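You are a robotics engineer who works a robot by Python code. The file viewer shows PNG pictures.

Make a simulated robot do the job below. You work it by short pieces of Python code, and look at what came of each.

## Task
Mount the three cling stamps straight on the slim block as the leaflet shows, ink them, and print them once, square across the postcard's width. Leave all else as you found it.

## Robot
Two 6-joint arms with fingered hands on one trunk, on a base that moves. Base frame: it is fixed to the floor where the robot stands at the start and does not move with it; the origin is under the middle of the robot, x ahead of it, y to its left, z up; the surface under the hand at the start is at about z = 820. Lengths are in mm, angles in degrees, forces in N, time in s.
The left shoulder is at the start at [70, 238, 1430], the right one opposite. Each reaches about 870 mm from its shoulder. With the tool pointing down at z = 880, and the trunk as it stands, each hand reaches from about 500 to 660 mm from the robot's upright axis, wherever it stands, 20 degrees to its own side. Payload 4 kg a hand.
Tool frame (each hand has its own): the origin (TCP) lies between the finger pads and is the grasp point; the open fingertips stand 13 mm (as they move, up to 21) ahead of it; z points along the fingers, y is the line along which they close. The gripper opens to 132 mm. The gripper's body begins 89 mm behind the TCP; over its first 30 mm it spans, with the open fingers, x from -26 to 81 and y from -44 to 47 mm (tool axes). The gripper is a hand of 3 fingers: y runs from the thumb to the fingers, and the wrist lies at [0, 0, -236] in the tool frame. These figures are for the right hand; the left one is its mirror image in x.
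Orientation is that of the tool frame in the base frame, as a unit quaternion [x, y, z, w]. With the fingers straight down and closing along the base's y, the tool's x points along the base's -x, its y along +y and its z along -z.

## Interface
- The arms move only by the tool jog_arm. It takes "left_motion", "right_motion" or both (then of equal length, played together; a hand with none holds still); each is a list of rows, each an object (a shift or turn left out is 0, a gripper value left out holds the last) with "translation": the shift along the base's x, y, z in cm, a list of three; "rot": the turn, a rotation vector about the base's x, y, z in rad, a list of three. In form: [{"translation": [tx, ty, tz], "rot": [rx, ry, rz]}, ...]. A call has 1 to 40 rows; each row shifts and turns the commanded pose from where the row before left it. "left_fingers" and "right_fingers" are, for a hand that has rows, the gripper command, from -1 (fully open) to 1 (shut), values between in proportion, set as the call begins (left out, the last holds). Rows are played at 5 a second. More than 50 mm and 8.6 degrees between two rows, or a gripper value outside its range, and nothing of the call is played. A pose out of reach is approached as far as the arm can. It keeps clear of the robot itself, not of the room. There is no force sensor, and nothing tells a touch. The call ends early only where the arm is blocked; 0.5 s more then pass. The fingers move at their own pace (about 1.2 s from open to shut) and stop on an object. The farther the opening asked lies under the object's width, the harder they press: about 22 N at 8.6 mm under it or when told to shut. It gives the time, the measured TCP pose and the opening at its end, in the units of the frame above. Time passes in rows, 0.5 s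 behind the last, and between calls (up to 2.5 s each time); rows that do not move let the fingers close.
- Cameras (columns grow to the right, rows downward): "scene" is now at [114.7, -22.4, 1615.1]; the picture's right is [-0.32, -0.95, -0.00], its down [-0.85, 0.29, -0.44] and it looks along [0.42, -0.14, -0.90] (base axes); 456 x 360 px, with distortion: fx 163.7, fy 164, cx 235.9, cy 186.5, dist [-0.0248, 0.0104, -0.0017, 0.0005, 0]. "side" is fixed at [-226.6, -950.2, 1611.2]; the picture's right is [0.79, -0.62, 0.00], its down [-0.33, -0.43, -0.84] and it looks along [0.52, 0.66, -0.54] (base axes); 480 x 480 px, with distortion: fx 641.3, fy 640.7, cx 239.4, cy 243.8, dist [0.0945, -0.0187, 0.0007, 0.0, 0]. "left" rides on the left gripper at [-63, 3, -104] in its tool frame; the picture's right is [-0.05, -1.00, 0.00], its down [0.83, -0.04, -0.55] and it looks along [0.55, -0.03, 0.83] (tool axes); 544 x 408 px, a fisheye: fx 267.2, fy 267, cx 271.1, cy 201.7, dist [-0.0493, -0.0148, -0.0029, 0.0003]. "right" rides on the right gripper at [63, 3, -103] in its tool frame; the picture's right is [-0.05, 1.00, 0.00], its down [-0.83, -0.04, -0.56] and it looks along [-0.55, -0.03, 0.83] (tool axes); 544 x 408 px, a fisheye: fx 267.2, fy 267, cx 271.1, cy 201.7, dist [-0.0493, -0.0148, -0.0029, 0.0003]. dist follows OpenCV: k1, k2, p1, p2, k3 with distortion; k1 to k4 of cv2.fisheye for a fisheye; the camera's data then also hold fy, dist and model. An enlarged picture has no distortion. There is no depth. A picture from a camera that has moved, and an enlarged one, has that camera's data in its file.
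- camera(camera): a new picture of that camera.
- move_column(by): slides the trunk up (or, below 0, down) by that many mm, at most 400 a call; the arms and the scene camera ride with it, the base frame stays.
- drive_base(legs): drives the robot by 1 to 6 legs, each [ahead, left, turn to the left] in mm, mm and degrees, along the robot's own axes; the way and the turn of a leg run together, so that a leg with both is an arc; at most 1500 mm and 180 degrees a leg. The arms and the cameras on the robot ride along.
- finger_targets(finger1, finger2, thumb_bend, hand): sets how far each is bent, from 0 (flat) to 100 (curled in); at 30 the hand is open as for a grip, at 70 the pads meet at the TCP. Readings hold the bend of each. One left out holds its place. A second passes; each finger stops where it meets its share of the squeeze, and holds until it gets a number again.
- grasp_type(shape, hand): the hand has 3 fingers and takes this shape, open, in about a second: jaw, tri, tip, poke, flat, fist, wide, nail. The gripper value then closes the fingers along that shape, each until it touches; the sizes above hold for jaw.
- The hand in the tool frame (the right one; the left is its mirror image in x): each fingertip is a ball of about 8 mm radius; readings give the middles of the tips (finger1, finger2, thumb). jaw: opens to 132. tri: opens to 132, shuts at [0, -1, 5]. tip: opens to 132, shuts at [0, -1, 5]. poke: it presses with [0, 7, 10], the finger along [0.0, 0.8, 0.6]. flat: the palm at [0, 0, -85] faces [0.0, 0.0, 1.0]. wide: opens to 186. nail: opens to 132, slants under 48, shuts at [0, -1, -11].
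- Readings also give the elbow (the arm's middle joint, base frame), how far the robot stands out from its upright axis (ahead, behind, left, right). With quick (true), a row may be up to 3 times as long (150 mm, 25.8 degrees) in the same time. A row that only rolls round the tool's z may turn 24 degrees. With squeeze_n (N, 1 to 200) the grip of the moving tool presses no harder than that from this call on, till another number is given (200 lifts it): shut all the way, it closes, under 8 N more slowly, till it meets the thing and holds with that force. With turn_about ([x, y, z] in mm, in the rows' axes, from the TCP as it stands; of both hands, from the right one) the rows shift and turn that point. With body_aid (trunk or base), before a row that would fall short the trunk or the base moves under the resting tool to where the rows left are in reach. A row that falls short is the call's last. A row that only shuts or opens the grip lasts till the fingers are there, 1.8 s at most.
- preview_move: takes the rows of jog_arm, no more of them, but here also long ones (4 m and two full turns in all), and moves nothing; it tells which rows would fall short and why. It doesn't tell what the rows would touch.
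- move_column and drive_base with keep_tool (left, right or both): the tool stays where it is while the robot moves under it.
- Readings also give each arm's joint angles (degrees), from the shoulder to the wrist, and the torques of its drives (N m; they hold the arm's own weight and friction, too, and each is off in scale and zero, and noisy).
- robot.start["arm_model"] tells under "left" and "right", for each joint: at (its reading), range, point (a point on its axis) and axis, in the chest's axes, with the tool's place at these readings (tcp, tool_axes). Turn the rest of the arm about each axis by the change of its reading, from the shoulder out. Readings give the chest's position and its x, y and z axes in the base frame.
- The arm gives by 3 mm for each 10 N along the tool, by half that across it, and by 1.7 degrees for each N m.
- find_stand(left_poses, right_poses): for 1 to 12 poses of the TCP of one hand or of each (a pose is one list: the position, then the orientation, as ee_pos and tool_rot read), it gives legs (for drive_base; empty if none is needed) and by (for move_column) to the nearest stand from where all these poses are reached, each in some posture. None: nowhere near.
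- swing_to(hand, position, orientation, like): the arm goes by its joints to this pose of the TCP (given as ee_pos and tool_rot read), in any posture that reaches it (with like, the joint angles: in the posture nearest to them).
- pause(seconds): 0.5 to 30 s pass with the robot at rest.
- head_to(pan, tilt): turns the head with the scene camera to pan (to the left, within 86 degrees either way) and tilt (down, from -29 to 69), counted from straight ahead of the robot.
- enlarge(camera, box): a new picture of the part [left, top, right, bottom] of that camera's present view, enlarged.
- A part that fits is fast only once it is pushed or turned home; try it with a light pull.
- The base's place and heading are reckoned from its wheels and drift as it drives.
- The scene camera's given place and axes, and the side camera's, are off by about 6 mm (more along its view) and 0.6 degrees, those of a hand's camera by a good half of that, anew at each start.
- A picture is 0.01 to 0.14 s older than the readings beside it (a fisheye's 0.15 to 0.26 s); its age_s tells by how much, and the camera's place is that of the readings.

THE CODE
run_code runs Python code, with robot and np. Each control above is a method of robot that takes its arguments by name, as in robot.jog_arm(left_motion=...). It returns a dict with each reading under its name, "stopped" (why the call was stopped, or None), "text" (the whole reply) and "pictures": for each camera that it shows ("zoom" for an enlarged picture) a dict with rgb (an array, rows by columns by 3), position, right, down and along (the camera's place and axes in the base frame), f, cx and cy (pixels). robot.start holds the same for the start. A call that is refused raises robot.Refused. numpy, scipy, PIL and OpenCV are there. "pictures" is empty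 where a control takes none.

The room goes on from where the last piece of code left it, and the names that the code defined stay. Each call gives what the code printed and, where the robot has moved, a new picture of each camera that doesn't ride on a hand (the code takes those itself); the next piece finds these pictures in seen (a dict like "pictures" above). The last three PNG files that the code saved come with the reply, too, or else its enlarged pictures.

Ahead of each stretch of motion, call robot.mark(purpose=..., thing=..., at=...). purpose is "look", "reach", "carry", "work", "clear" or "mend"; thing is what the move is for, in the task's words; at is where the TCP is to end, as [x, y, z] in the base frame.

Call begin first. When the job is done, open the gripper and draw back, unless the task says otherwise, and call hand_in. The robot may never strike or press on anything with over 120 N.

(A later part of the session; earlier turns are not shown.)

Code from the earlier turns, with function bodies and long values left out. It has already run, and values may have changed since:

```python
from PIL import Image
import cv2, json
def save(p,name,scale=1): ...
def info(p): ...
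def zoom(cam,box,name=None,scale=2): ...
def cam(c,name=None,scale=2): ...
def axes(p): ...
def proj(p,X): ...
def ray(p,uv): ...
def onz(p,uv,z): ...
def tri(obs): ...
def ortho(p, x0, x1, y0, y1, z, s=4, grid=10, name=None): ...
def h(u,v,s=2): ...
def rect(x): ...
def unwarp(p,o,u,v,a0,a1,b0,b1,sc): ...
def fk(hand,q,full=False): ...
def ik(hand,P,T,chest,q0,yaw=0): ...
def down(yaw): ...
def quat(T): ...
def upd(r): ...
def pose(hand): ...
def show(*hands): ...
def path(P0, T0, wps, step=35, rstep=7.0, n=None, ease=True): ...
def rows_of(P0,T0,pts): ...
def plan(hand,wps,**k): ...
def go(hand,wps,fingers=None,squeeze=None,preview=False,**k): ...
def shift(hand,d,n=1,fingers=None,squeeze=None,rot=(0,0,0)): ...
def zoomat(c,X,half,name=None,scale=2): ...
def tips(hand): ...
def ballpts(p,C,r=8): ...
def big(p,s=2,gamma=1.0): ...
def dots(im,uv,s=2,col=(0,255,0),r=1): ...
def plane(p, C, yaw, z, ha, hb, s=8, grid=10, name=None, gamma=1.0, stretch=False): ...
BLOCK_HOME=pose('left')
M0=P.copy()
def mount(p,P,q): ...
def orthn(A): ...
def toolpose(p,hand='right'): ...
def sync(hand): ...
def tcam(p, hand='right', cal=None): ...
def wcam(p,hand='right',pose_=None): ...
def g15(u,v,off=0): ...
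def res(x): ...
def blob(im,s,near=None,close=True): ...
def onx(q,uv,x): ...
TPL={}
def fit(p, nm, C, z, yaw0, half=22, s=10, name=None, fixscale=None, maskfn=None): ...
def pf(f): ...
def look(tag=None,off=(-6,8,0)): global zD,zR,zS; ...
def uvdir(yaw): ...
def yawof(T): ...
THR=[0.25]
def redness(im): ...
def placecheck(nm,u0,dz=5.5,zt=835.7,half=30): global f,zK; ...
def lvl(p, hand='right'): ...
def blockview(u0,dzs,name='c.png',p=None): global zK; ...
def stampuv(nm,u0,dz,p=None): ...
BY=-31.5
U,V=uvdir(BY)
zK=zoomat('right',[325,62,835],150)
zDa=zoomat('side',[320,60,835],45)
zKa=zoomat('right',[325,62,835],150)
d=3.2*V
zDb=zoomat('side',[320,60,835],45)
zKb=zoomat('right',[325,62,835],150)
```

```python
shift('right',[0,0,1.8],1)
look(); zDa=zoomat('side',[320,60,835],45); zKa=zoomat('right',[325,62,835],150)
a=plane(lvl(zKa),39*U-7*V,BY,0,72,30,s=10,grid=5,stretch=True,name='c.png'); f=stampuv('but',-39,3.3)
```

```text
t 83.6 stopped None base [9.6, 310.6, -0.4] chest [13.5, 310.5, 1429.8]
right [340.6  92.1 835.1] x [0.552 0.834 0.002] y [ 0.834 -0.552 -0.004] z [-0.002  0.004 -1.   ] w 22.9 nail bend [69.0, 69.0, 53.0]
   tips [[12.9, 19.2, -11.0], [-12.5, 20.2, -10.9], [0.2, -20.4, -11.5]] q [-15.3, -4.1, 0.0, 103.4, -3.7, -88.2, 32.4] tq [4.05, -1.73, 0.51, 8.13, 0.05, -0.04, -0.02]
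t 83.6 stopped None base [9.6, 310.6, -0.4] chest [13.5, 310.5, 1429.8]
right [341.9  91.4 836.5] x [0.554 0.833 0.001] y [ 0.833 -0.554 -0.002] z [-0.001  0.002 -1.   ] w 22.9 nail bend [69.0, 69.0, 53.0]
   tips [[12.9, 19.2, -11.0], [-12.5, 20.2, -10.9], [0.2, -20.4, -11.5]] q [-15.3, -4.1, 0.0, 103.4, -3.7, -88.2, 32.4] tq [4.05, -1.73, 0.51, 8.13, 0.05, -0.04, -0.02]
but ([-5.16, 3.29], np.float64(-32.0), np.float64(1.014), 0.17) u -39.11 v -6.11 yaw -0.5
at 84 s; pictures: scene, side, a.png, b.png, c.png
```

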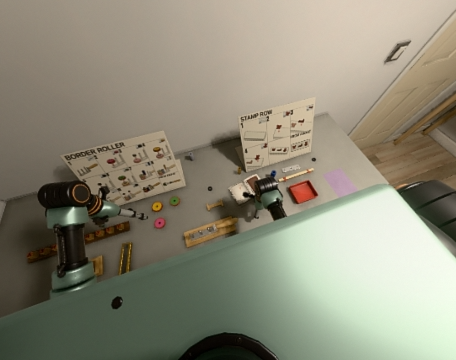

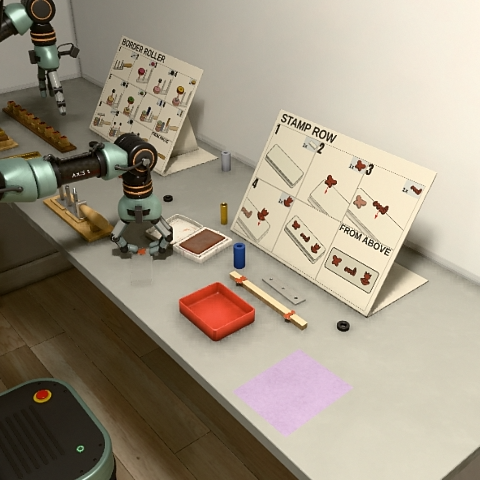

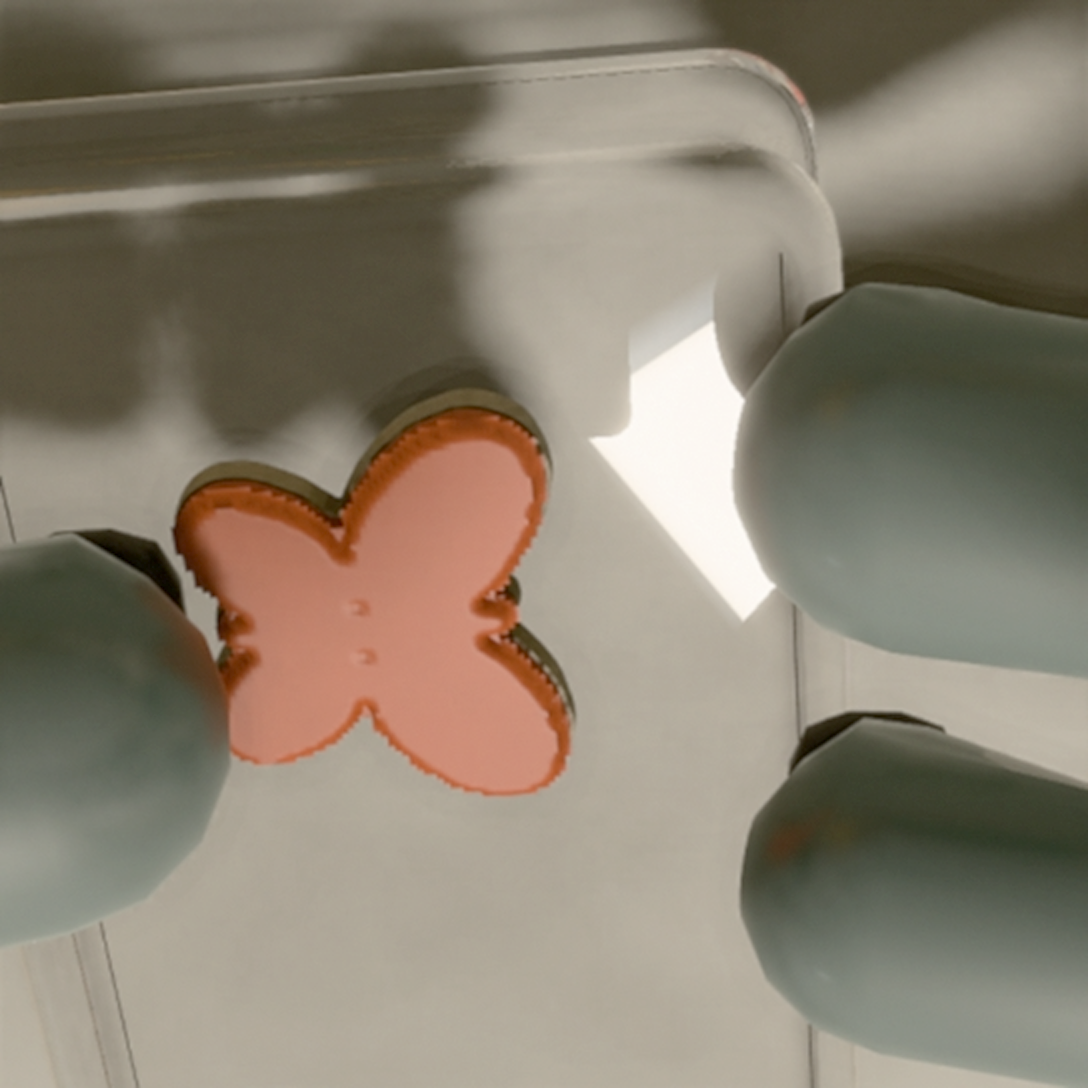

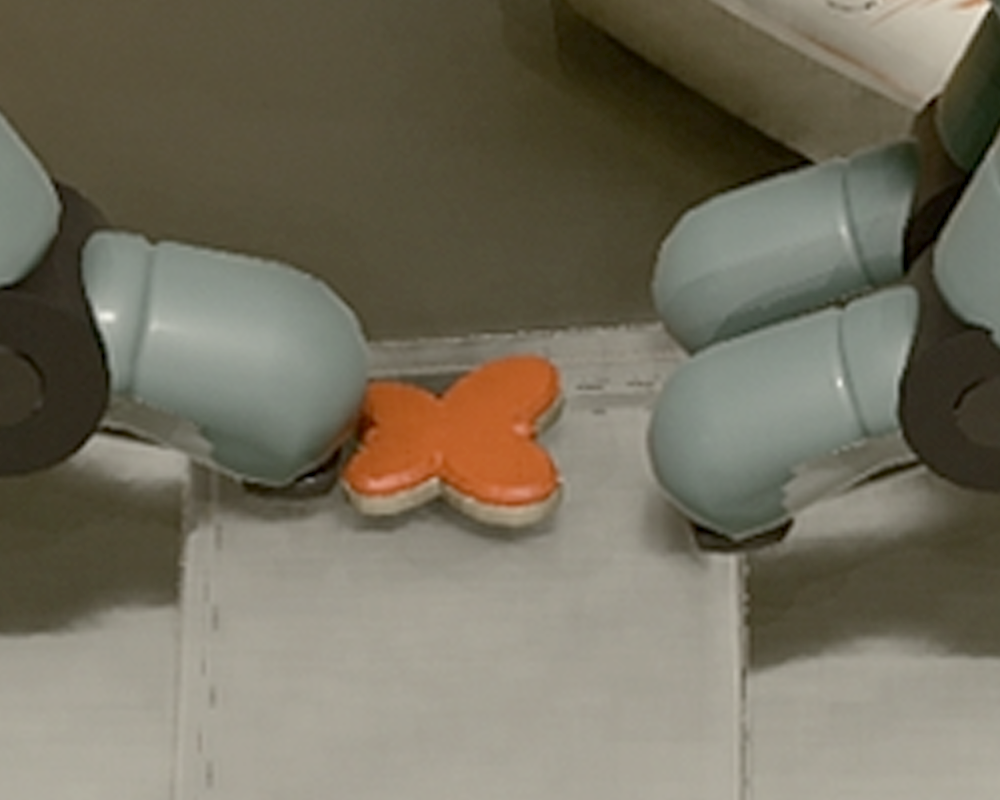

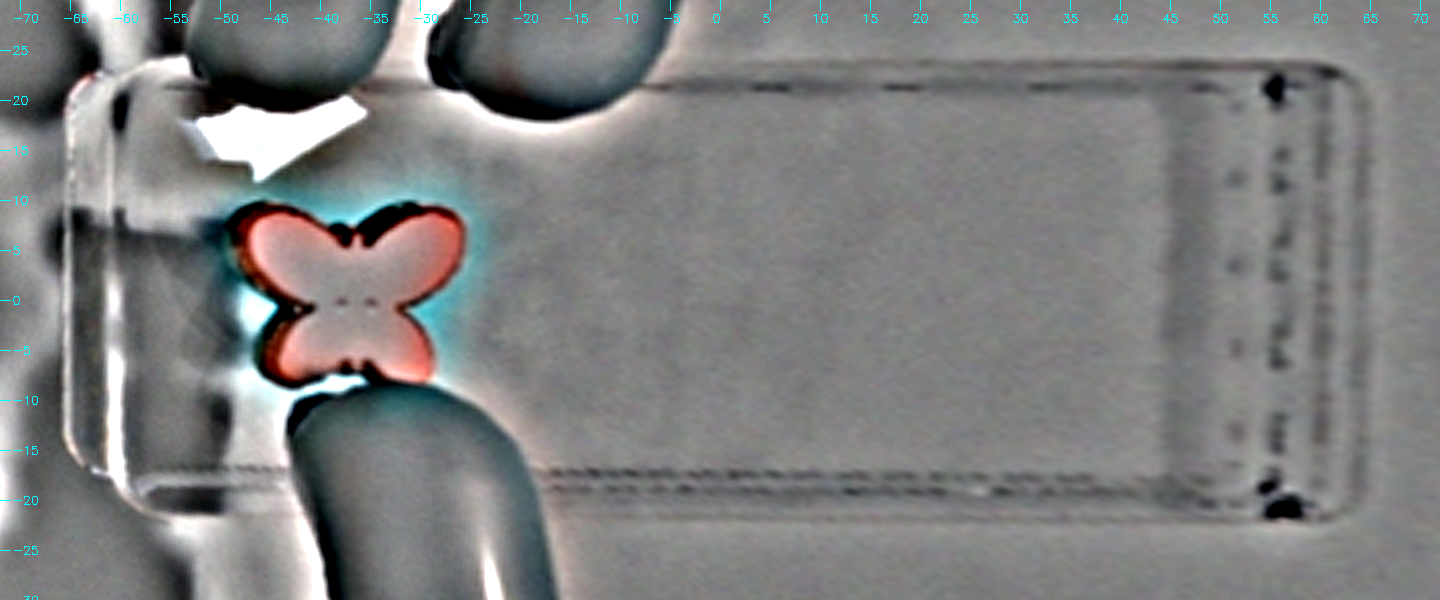

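```python
shift('right',[0,0,1.5],1)
look(); zDa=zoomat('side',[320,60,835],45)
f=stampuv('but',-39,3.3); print('nail gap',(1.014/f['scale']-1)*103)
if 0.5<(1.014/f['scale']-1)*103<2.2:
    d=2.5*V; shift('right',[d[0],d[1],0],2)
    look(); zDb=zoomat('side',[320,60,835],45); zKb=zoomat('right',[325,62,835],150)
    a=plane(lvl(zKb),39*U-7*V,BY,0,72,30,s=10,grid=5,stretch=True,name='c.png'); f=stampuv('but',-39,3.3); print('nail gap',(1.014/f['scale']-1)*103)
    Image.fromarray(np.hstack([big(zDa,3,0.7)[350:1200,350:1050],big(zDb,3,0.7)[350:1200,350:1050]])).save('b.png')
```

```text
t 84.0 stopped None base [9.6, 310.6, -0.4] chest [13.3, 310.6, 1429.8]
right [340.4  91.6 838.3] x [0.552 0.834 0.004] y [ 0.834 -0.552 -0.003] z [-0.     0.004 -1.   ] w 22.9 nail bend [69.0, 68.0, 53.0]
   tips [[12.9, 19.2, -11.0], [-12.5, 20.2, -10.9], [0.2, -20.4, -11.5]] q [-15.2, -4.1, 0.0, 103.6, -3.6, -88.4, 32.4] tq [4.73, -0.74, 0.64, 8.47, 0.12, -0.07, 0.11]
t 84.0 stopped None base [9.6, 310.6, -0.4] chest [13.3, 310.6, 1429.8]
right [341.7  90.7 837.6] x [0.553 0.833 0.001] y [ 0.833 -0.553 -0.002] z [-0.001  0.002 -1.   ] w 22.9 nail bend [69.0, 68.0, 53.0]
   tips [[12.9, 19.2, -11.0], [-12.5, 20.2, -10.9], [0.2, -20.4, -11.5]] q [-15.2, -4.1, 0.0, 103.6, -3.6, -88.4, 32.4] tq [4.73, -0.74, 0.64, 8.47, 0.12, -0.07, 0.11]
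but ([-4.91, 3.28], np.float64(-32.4), np.float64(1.002), 0.17) u -39.23 v -5.9 yaw -0.9
nail gap 1.2684262492248148
t 84.7 stopped None base [9.6, 310.6, -0.4] chest [13.3, 310.6, 1429.8]
right [343.4  90.7 839.1] x [0.552 0.834 0.005] y [ 0.834 -0.552 -0.004] z [-0.001  0.006 -1.   ] w 22.9 nail bend [69.0, 68.0, 53.0]
   tips [[12.9, 19.2, -11.0], [-12.5, 20.2, -10.9], [0.2, -20.4, -11.5]] q [-14.7, -3.7, 0.0, 103.3, -3.3, -88.6, 32.5] tq [4.46, -0.57, 0.93, 7.74, 0.07, -0.04, 0.08]
t 84.7 stopped None base [9.6, 310.6, -0.4] chest [13.3, 310.6, 1429.8]
right [344.8  90.4 839.1] x [0.553 0.833 0.002] y [ 0.833 -0.553 -0.002] z [-0.001  0.003 -1.   ] w 22.9 nail bend [69.0, 68.0, 53.0]
   tips [[12.9, 19.2, -11.0], [-12.5, 20.2, -10.9], [0.2, -20.4, -11.5]] q [-14.7, -3.7, 0.0, 103.3, -3.3, -88.6, 32.5] tq [4.46, -0.57, 0.93, 7.74, 0.07, -0.04, 0.08]
but ([-4.86, 4.73], np.float64(-33.0), np.float64(0.982), 0.17) u -40.49 v -6.61 yaw -1.5
nail gap 3.324057039632523
at 85 s; pictures: scene, side, a.png, c.png, b.png
```

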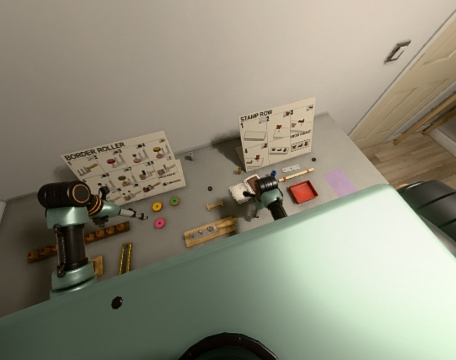

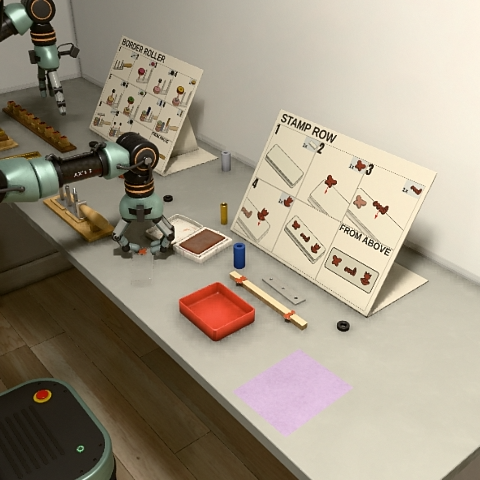

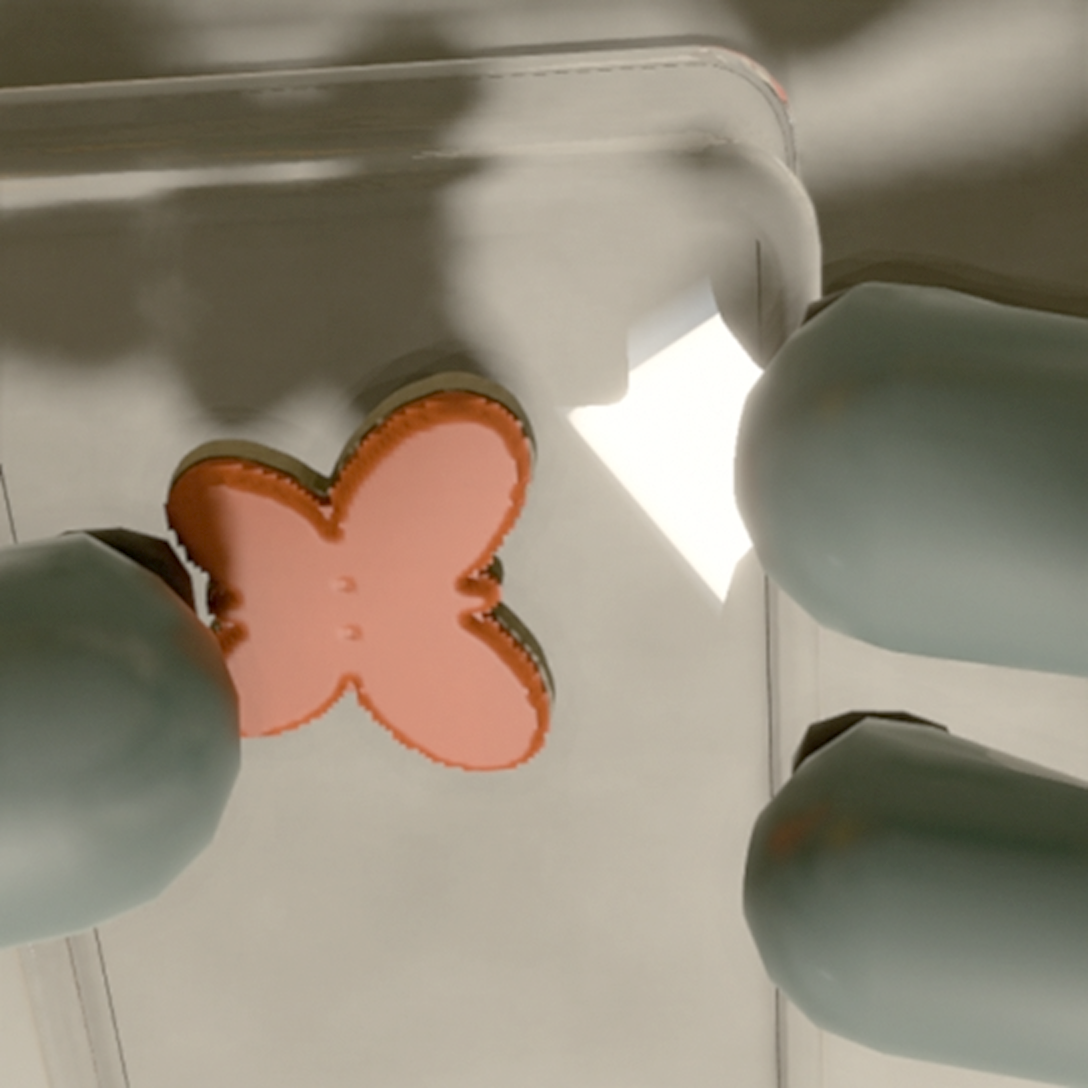

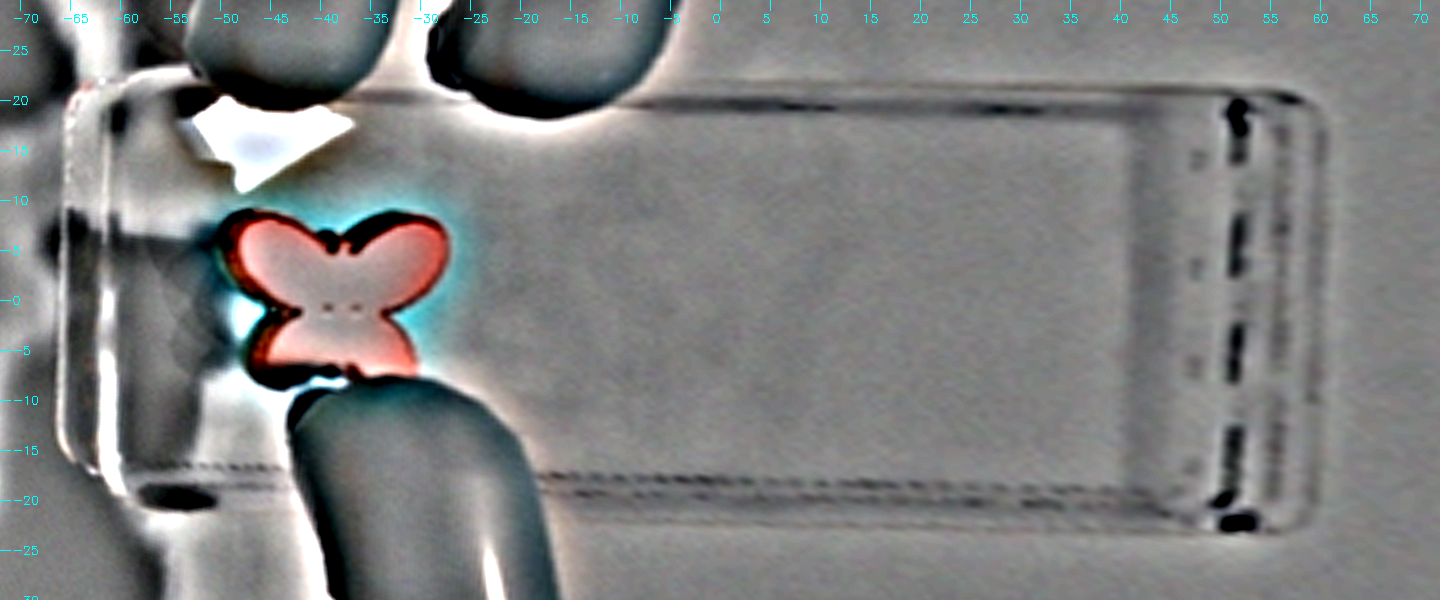

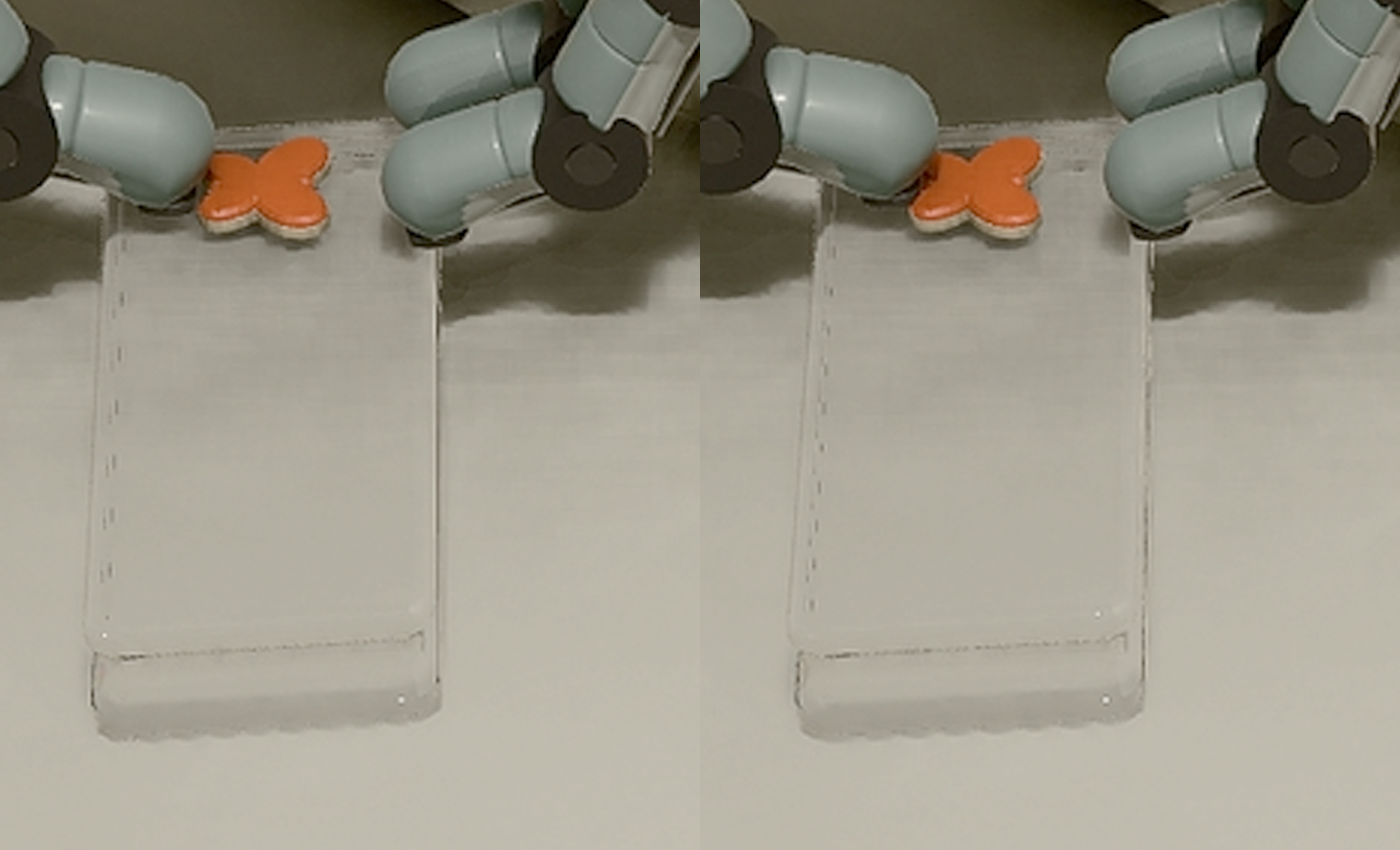

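```python
P,T=pose('right'); BY=-32.8; U,V=uvdir(BY)
BC=P[:2]+np.array([-4.86,4.73])+0.5*V+39.9*U; print('block',BC)
robot.mark(purpose='clear',thing='butterfly stamp',at=[P[0],P[1],855])
upd(robot.jog_arm(right_motion=[{'translation':[0,0,0.5]},{'translation':[0,-0.0,1.2]}])); sync('right')
robot.mark(purpose='reach',thing='love stamp',at=[449,-262,830])
W=[([352,45,885],down(-108)),([400,-110,895],down(-55)),([445,-252,868],down(-5)),([448,-262,846],down(0.3))]
r=go('right',W,preview=True,step=35,rstep=8)
if 'fall short' not in r['text']:
    go('right',W,fingers=0.84,step=35,rstep=8)
    look(); P,T=pose('right'); zL2=zR
    THR[0]=0.25
    for z in (832,834):
        f=fit(wcam(zR),'lov',P[:2],z,-90); print(z,pf(f))
    Image.fromarray(f['im']).save('c.png')
```

```text
block [318.74612571  61.32053842]
17 rows: every row is in reach
right fingertips at the last pose, as now bent (base frame): [[437.0, -243.0, 857.0], [461.0, -242.0, 857.0], [449.0, -282.0, 858.0]]
t 89.4 stopped None base [9.6, 310.6, -0.4] chest [15.0, 309.7, 1430.3]
right [ 447.9 -262.7  847.4] x [-1.     0.002  0.006] y [0.002 1.    0.01 ] z [-0.006  0.01  -1.   ] w 10.2 nail bend [72.0, 72.0, 57.0]
   tips [[11.5, 13.3, -11.3], [-12.2, 13.3, -11.3], [-0.2, -13.7, -11.7]] q [17.7, 37.2, 0.0, 48.3, 37.1, -74.2, -114.9] tq [10.62, 9.58, 0.97, 6.13, -0.04, 0.02, 0.13]
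t 89.4 stopped None base [9.6, 310.6, -0.4] chest [15.0, 309.7, 1430.3]
right [ 449.8 -260.8  847.9] x [-1.     0.001  0.005] y [0.001 1.    0.008] z [-0.005  0.008 -1.   ] w 10.2 nail bend [72.0, 72.0, 57.0]
   tips [[11.5, 13.3, -11.3], [-12.2, 13.3, -11.3], [-0.2, -13.7, -11.7]] q [17.7, 37.2, 0.0, 48.3, 37.1, -74.2, -114.9] tq [10.62, 9.58, 0.97, 6.13, -0.04, 0.02, 0.13]
832 ([449.95, -264.68], np.float64(-88.8), np.float64(0.97), 0.14)
834 ([448.86, -264.56], np.float64(-88.8), np.float64(0.954), 0.14)
at 89 s; pictures: scene, side, a.png, b.png, c.png
```

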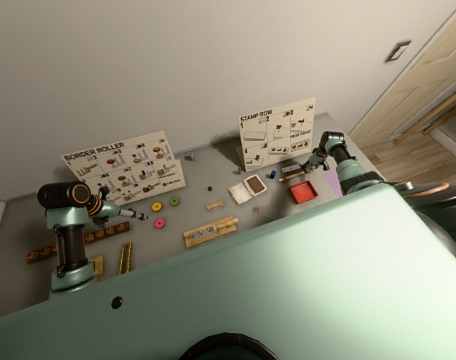

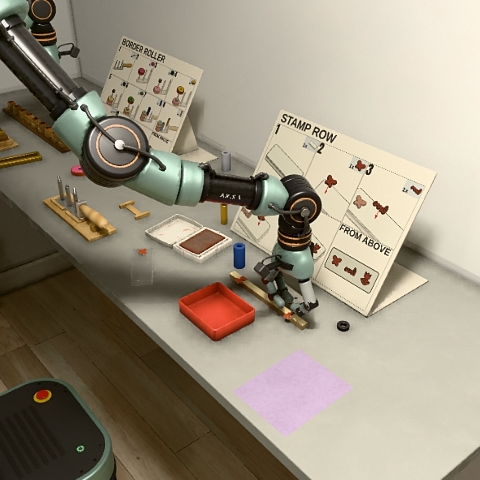

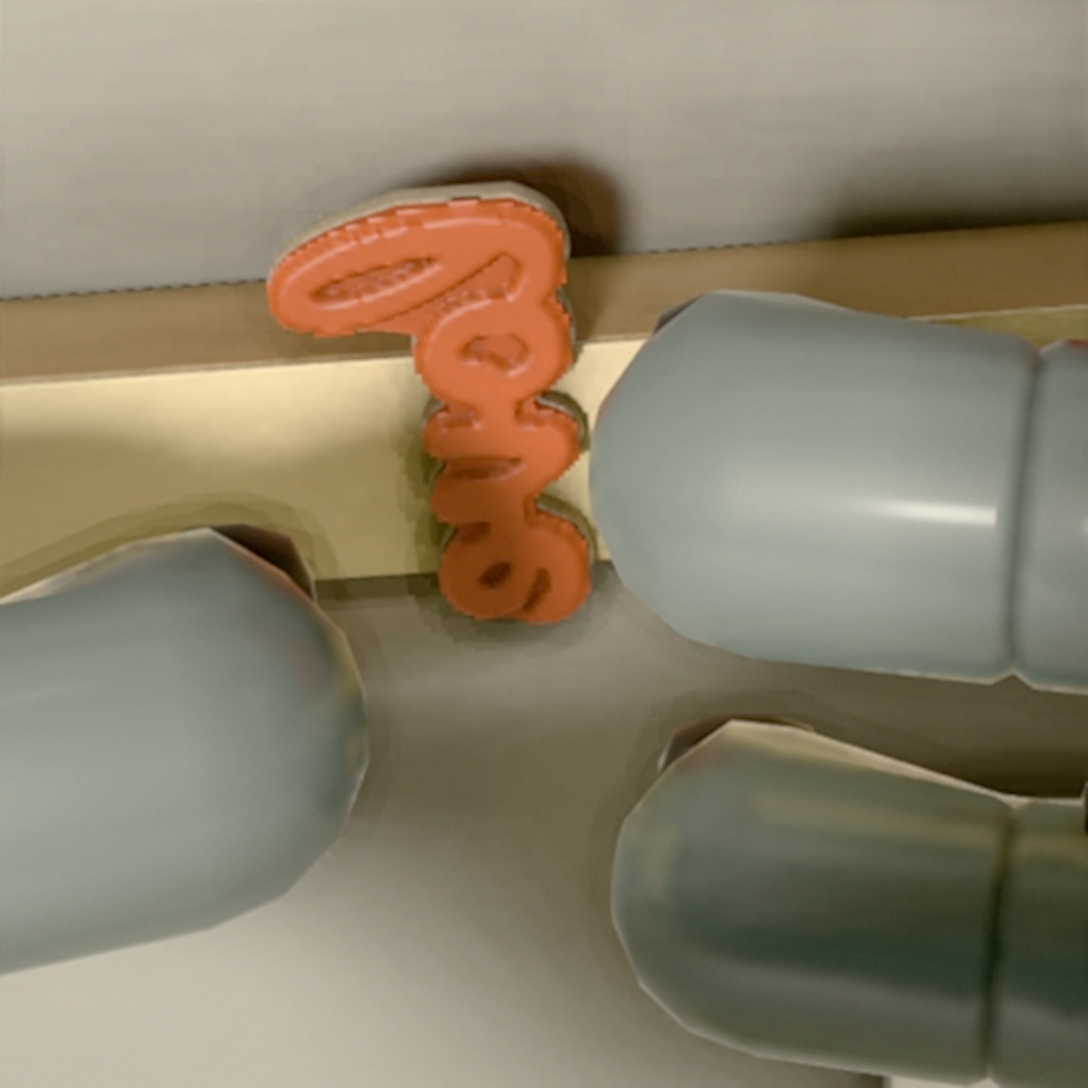

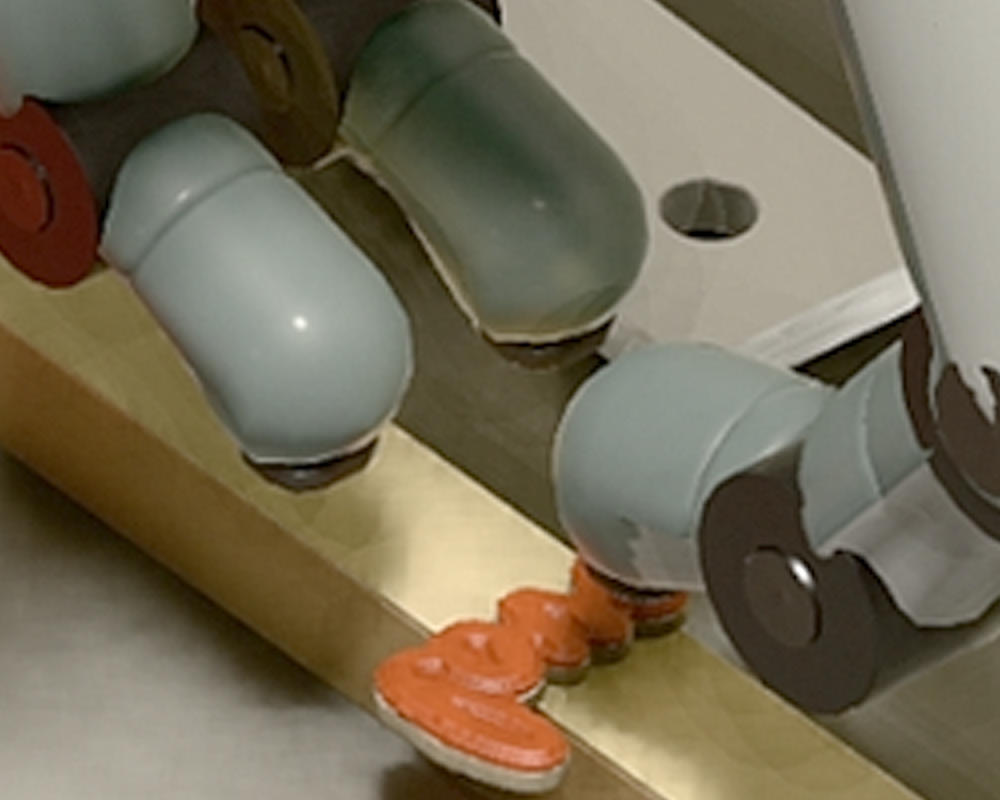

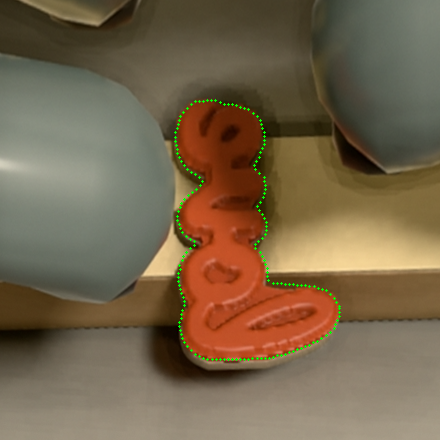

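```python
import inspect
print(BC,BY,U,V,M0,BLOCK_HOME,THR)
look()
show()
```

```text
[318.74612571  61.32053842] -32.8 [-0.54170821 -0.8405666 ] [ 0.8405666  -0.54170821] [320.2  54.  834.1] (array([705.9, 201.1, 838.4]), array([[-9.37998445e-01,  3.46633868e-01, -1.96951061e-03],
       [ 3.46633868e-01,  9.38000446e-01,  3.52270191e-04],
       [ 1.96951061e-03, -3.52270191e-04, -9.99997998e-01]])) [0.25]
t 89.4 stopped None base [9.6, 310.6, -0.4] chest [15.0, 309.7, 1430.3]
right [ 449.8 -260.8  847.9] x [-1.     0.001  0.005] y [0.001 1.    0.008] z [-0.005  0.008 -1.   ] w 10.2 nail bend [72.0, 72.0, 57.0]
   tips [[11.5, 13.3, -11.3], [-12.2, 13.3, -11.3], [-0.2, -13.7, -11.7]] q [17.7, 37.2, 0.0, 48.3, 37.1, -74.2, -114.9] tq [10.62, 9.58, 0.97, 6.13, -0.04, 0.02, 0.13]
t 89.4 stopped None base [9.6, 310.6, -0.4] chest [15.0, 309.7, 1430.3]
at 89 s; pictures: a.png, b.png
```

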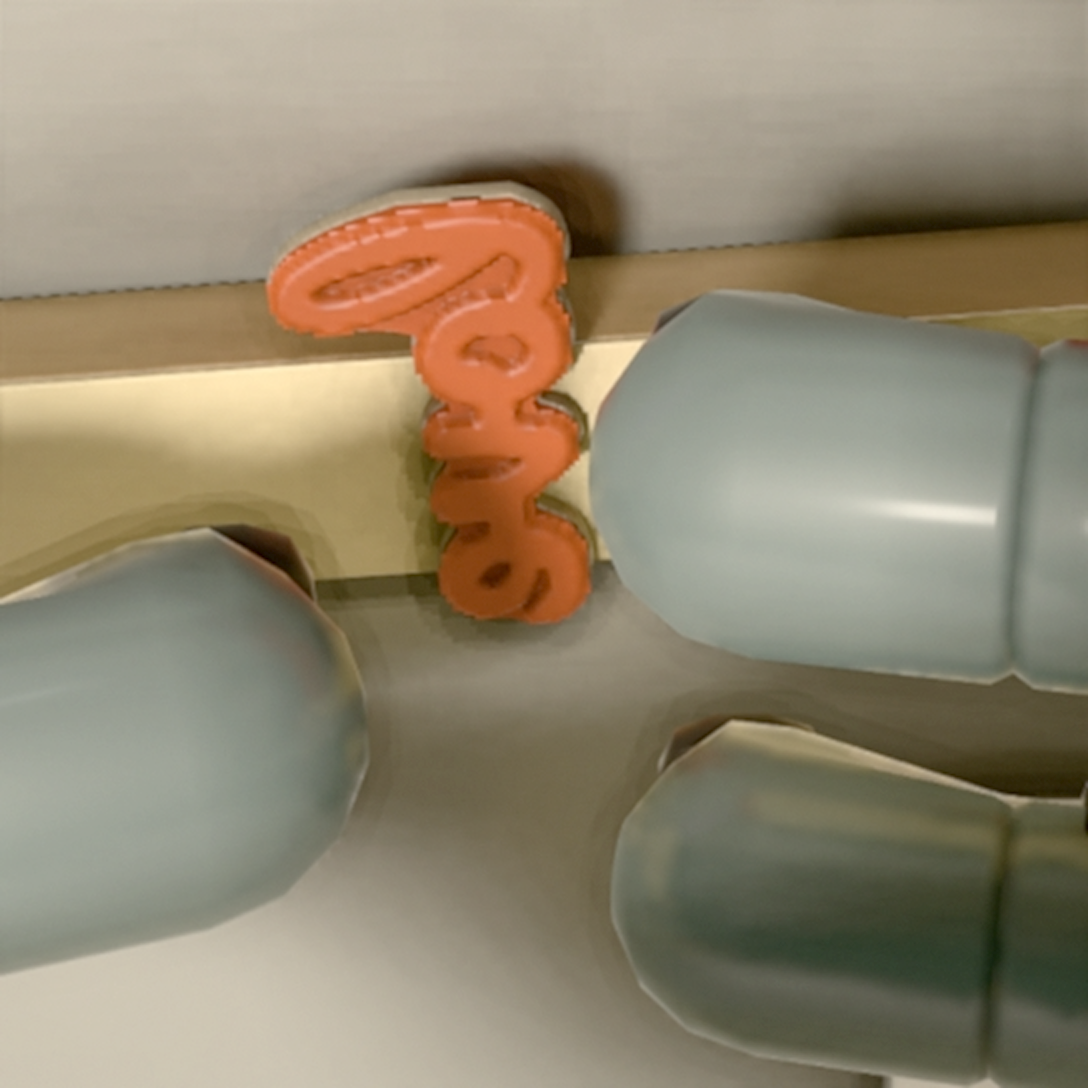

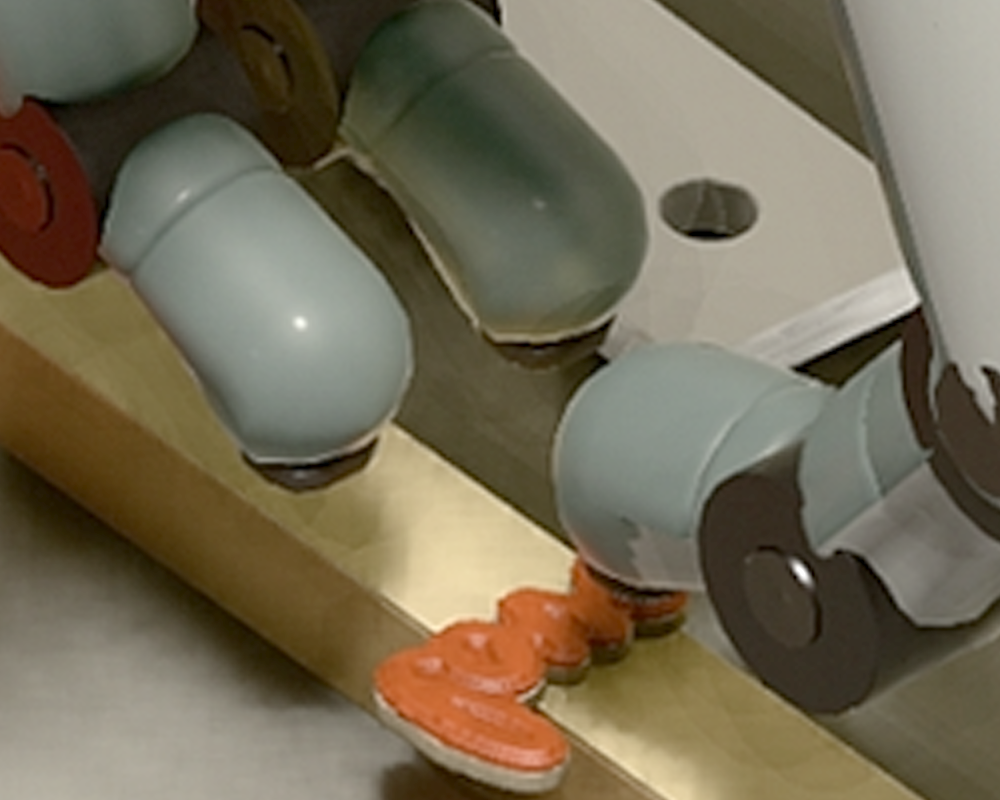

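```python
for dz in (-15,-16,-17,-18,-19):
    f=fit(lvl(zR),'lov',[0,-4],dz,-89); print(dz,pf(f))
t=TPL['lov']; print(t.min(0),t.max(0))
f=fit(lvl(zR),'lov',[0,-4],-17,-89)
im=plane(lvl(zR),[0,0],0,-17,22,22,s=22,grid=2)
s=22
def px(x,y): return (int((22-y)*s),int((22-x)*s))
for (x0,x1,y) in ((9,15,7.6),(-15,-9,7.6),(-4.5,4.5,-9.2)):
    cv2.line(im,px(x0,y),px(x1,y),(0,0,255),2)
Image.fromarray(im).save('c.png')
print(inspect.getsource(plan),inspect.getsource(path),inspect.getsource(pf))
```

```text
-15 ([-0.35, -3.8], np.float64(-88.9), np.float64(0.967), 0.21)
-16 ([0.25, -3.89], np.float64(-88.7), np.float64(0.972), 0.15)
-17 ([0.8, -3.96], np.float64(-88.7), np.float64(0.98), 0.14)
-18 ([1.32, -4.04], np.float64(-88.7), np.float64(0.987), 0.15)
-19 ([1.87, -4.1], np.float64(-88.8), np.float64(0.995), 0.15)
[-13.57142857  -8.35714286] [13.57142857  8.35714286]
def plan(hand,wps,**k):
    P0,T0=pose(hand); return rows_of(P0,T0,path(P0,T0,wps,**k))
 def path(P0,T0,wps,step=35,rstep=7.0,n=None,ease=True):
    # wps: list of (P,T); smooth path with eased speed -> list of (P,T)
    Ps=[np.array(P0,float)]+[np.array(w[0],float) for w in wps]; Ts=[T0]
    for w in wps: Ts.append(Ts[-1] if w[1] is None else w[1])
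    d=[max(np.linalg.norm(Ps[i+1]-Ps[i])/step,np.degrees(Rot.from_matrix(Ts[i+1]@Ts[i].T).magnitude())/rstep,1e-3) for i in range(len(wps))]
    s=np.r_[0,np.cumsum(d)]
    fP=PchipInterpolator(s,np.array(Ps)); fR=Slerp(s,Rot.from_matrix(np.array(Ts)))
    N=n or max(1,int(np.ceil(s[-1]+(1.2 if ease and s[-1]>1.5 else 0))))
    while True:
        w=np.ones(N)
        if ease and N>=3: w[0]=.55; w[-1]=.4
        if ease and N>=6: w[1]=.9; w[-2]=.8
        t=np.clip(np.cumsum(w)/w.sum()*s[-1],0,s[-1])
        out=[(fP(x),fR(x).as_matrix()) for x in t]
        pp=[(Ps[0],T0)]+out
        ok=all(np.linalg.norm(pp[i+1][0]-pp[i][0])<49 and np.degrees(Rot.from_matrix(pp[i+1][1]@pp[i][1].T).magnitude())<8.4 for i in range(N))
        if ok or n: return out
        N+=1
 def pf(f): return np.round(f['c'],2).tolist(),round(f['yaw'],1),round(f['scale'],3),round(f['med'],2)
at 89 s; pictures: c.png
```

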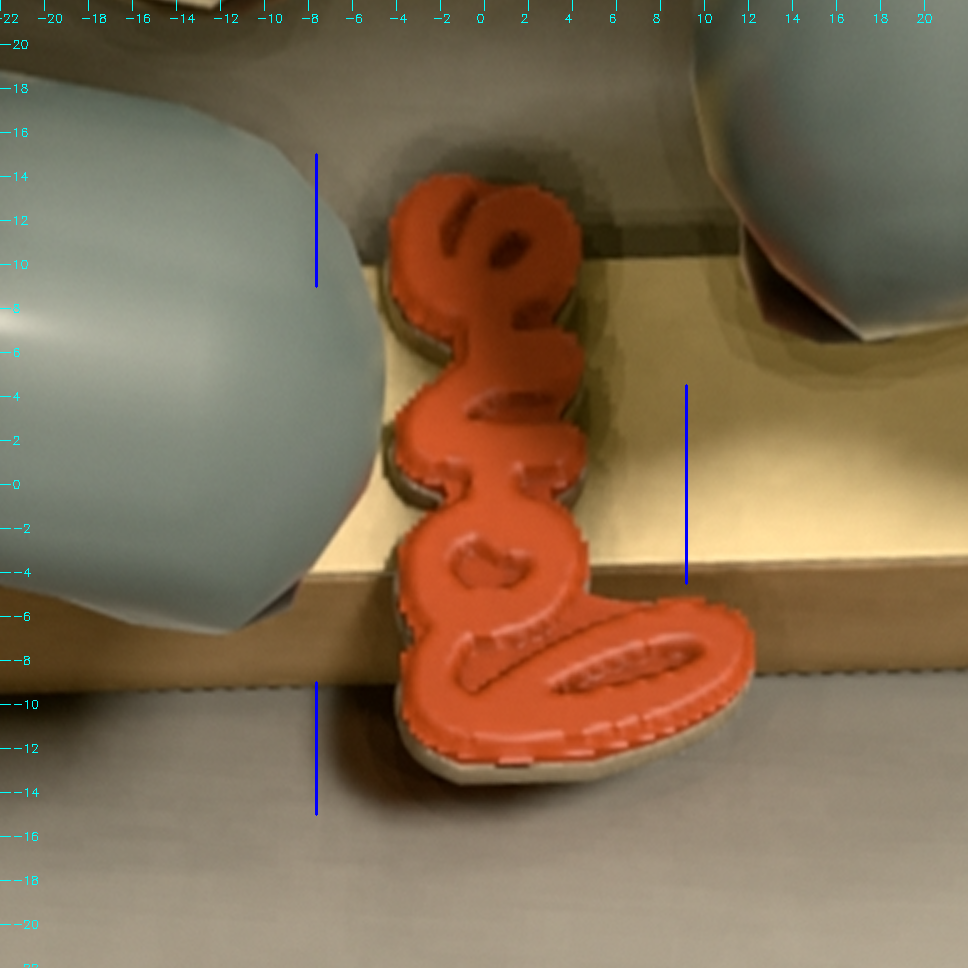

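```python
P,T=pose('right')
robot.mark(purpose='reach',thing='love stamp',at=[451.4,-260.3,826.5])
go('right',[(P+[1.6,0.5,-18],down(1.3))],fingers=0.72,step=10)
look()
for dz in (-1,0,1,2,3):
    f=fit(lvl(zR),'lov',[0,-4],dz,-89); print(dz,pf(f))
```

```text
t 91.1 stopped None base [9.6, 310.6, -0.4] chest [14.7, 310.6, 1429.7]
right [ 449.8 -261.8  829.7] x [-1.    -0.024 -0.002] y [-0.024  1.    -0.004] z [ 0.002 -0.004 -1.   ] w 16.7 nail bend [70.0, 70.0, 54.0]
   tips [[11.9, 17.1, -10.2], [-12.6, 17.3, -11.0], [0.3, -17.9, -11.8]] q [19.3, 35.4, 0.0, 43.7, 35.2, -70.4, -118.0] tq [11.34, 8.61, 0.92, 5.94, 0.04, -0.19, 0.05]
t 91.1 stopped None base [9.6, 310.6, -0.4] chest [14.7, 310.6, 1429.7]
right [ 450.2 -260.8  829.2] x [-1.    -0.026 -0.005] y [-0.026  1.    -0.002] z [ 0.005 -0.002 -1.   ] w 16.7 nail bend [70.0, 70.0, 54.0]
   tips [[11.9, 17.1, -10.2], [-12.6, 17.3, -11.0], [0.3, -17.9, -11.8]] q [19.3, 35.4, 0.0, 43.7, 35.2, -70.4, -118.0] tq [11.34, 8.61, 0.92, 5.94, 0.04, -0.19, 0.05]
-1 ([2.95, -4.62], np.float64(-89.3), np.float64(1.057), 0.15)
0 ([2.29, -4.54], np.float64(-89.3), np.float64(1.047), 0.15)
1 ([1.63, -4.43], np.float64(-89.3), np.float64(1.037), 0.16)
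2 ([0.96, -4.37], np.float64(-89.4), np.float64(1.027), 0.15)
3 ([0.3, -4.29], np.float64(-89.2), np.float64(1.017), 0.15)
at 91 s; pictures: scene, side, a.png, b.png
```

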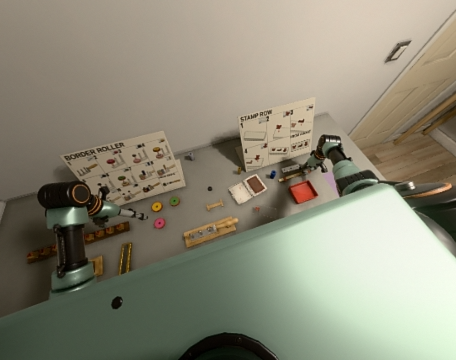

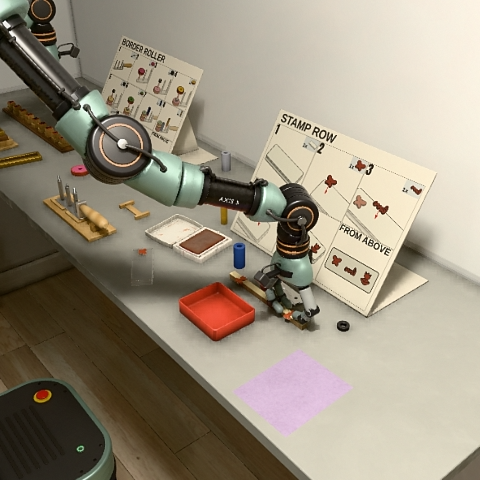

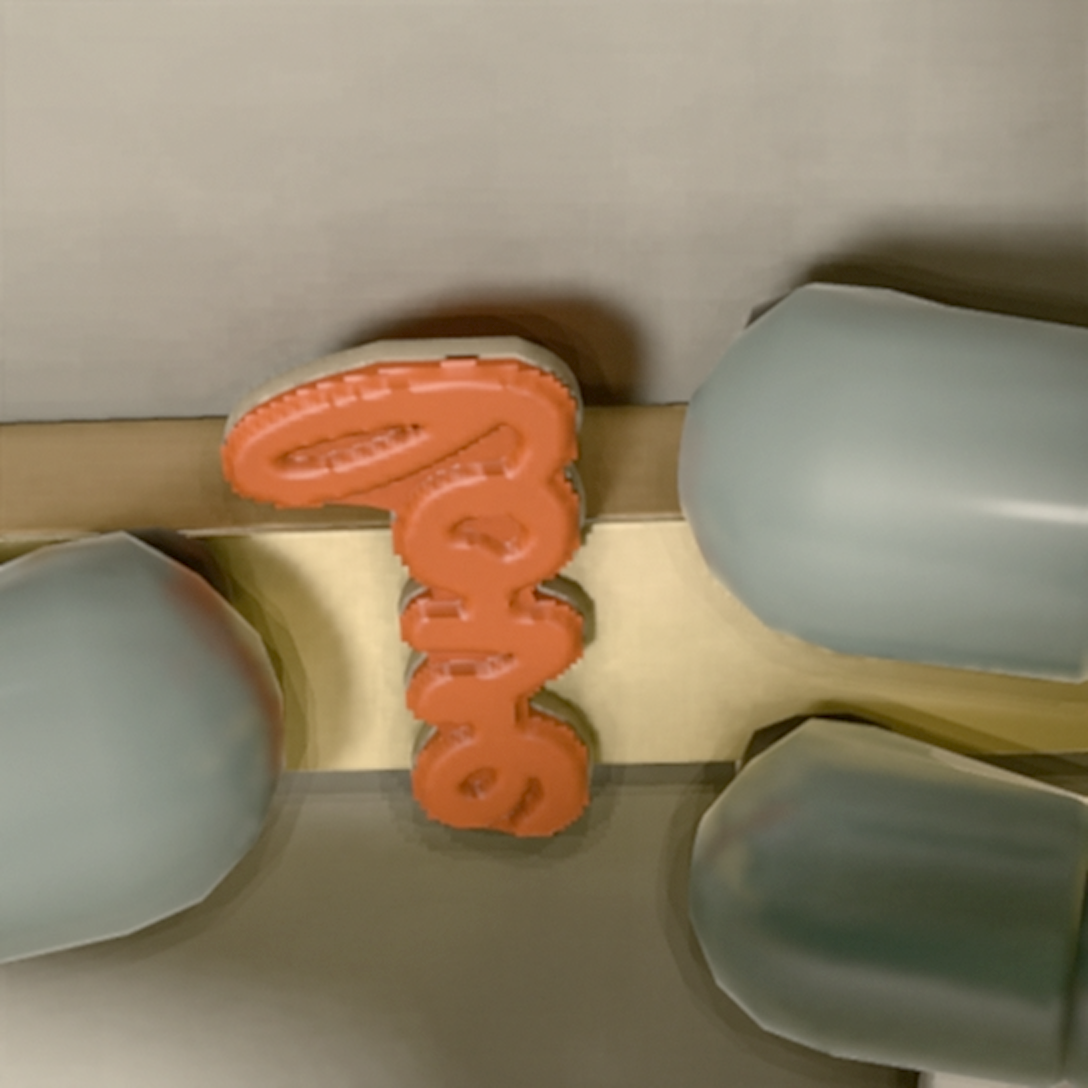

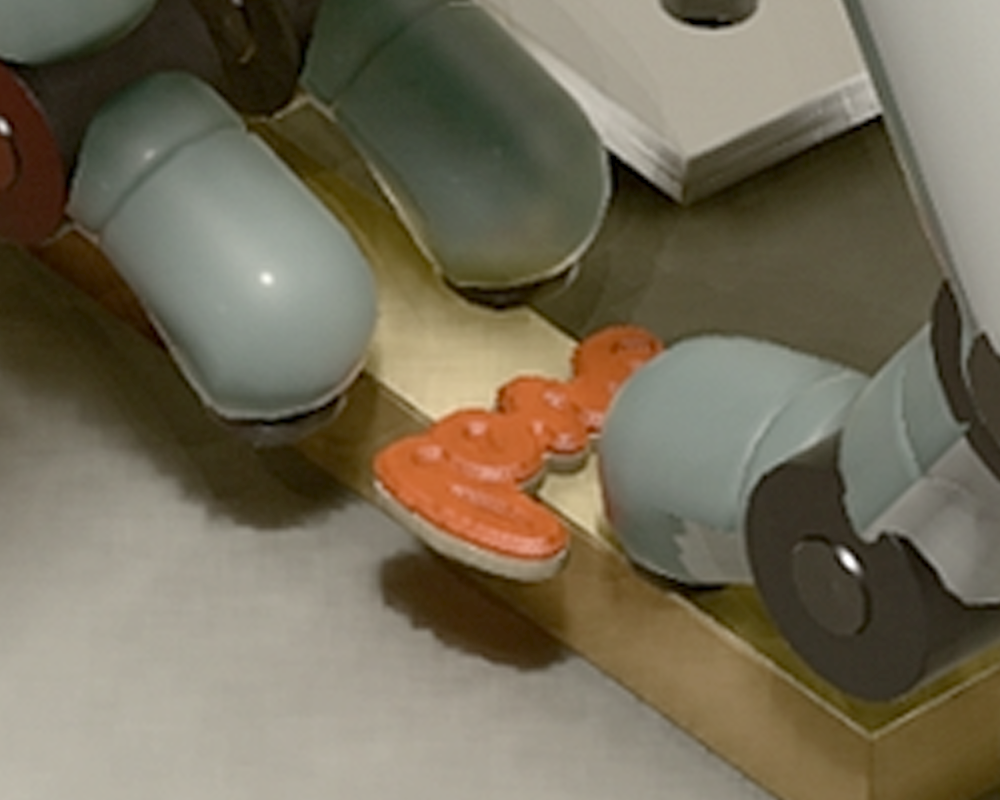

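```python
for dz in (4,4.6,5.5):
    f=fit(lvl(zR),'lov',[0,-4],dz,-89); print(dz,pf(f))
im=plane(lvl(zR),[0,0],1.3,4.6,22,22,s=22,grid=2,gamma=.7)
for (x0,x1,y) in ((9,15,10.8),(-15,-9,10.8),(-4.5,4.5,-12.4)):
    cv2.line(im,px(x0,y),px(x1,y),(0,0,255),2)
Image.fromarray(im).save('c.png')
im=plane(lvl(zR),[0,0],1.3,1.3,22,22,s=22,grid=2,gamma=.6,name='d.png')
P,T=pose('right')
zS=zoomat('scene',P+[0,8,0],14); Image.fromarray(big(zS,2,0.7)).save('e.png')
```

```text
4 ([-0.36, -4.21], np.float64(-89.3), np.float64(1.007), 0.15)
4.6 ([-0.76, -4.16], np.float64(-89.4), np.float64(1.001), 0.15)
5.5 ([-1.35, -4.06], np.float64(-89.3), np.float64(0.991), 0.16)
at 91 s; pictures: c.png, d.png, e.png
```

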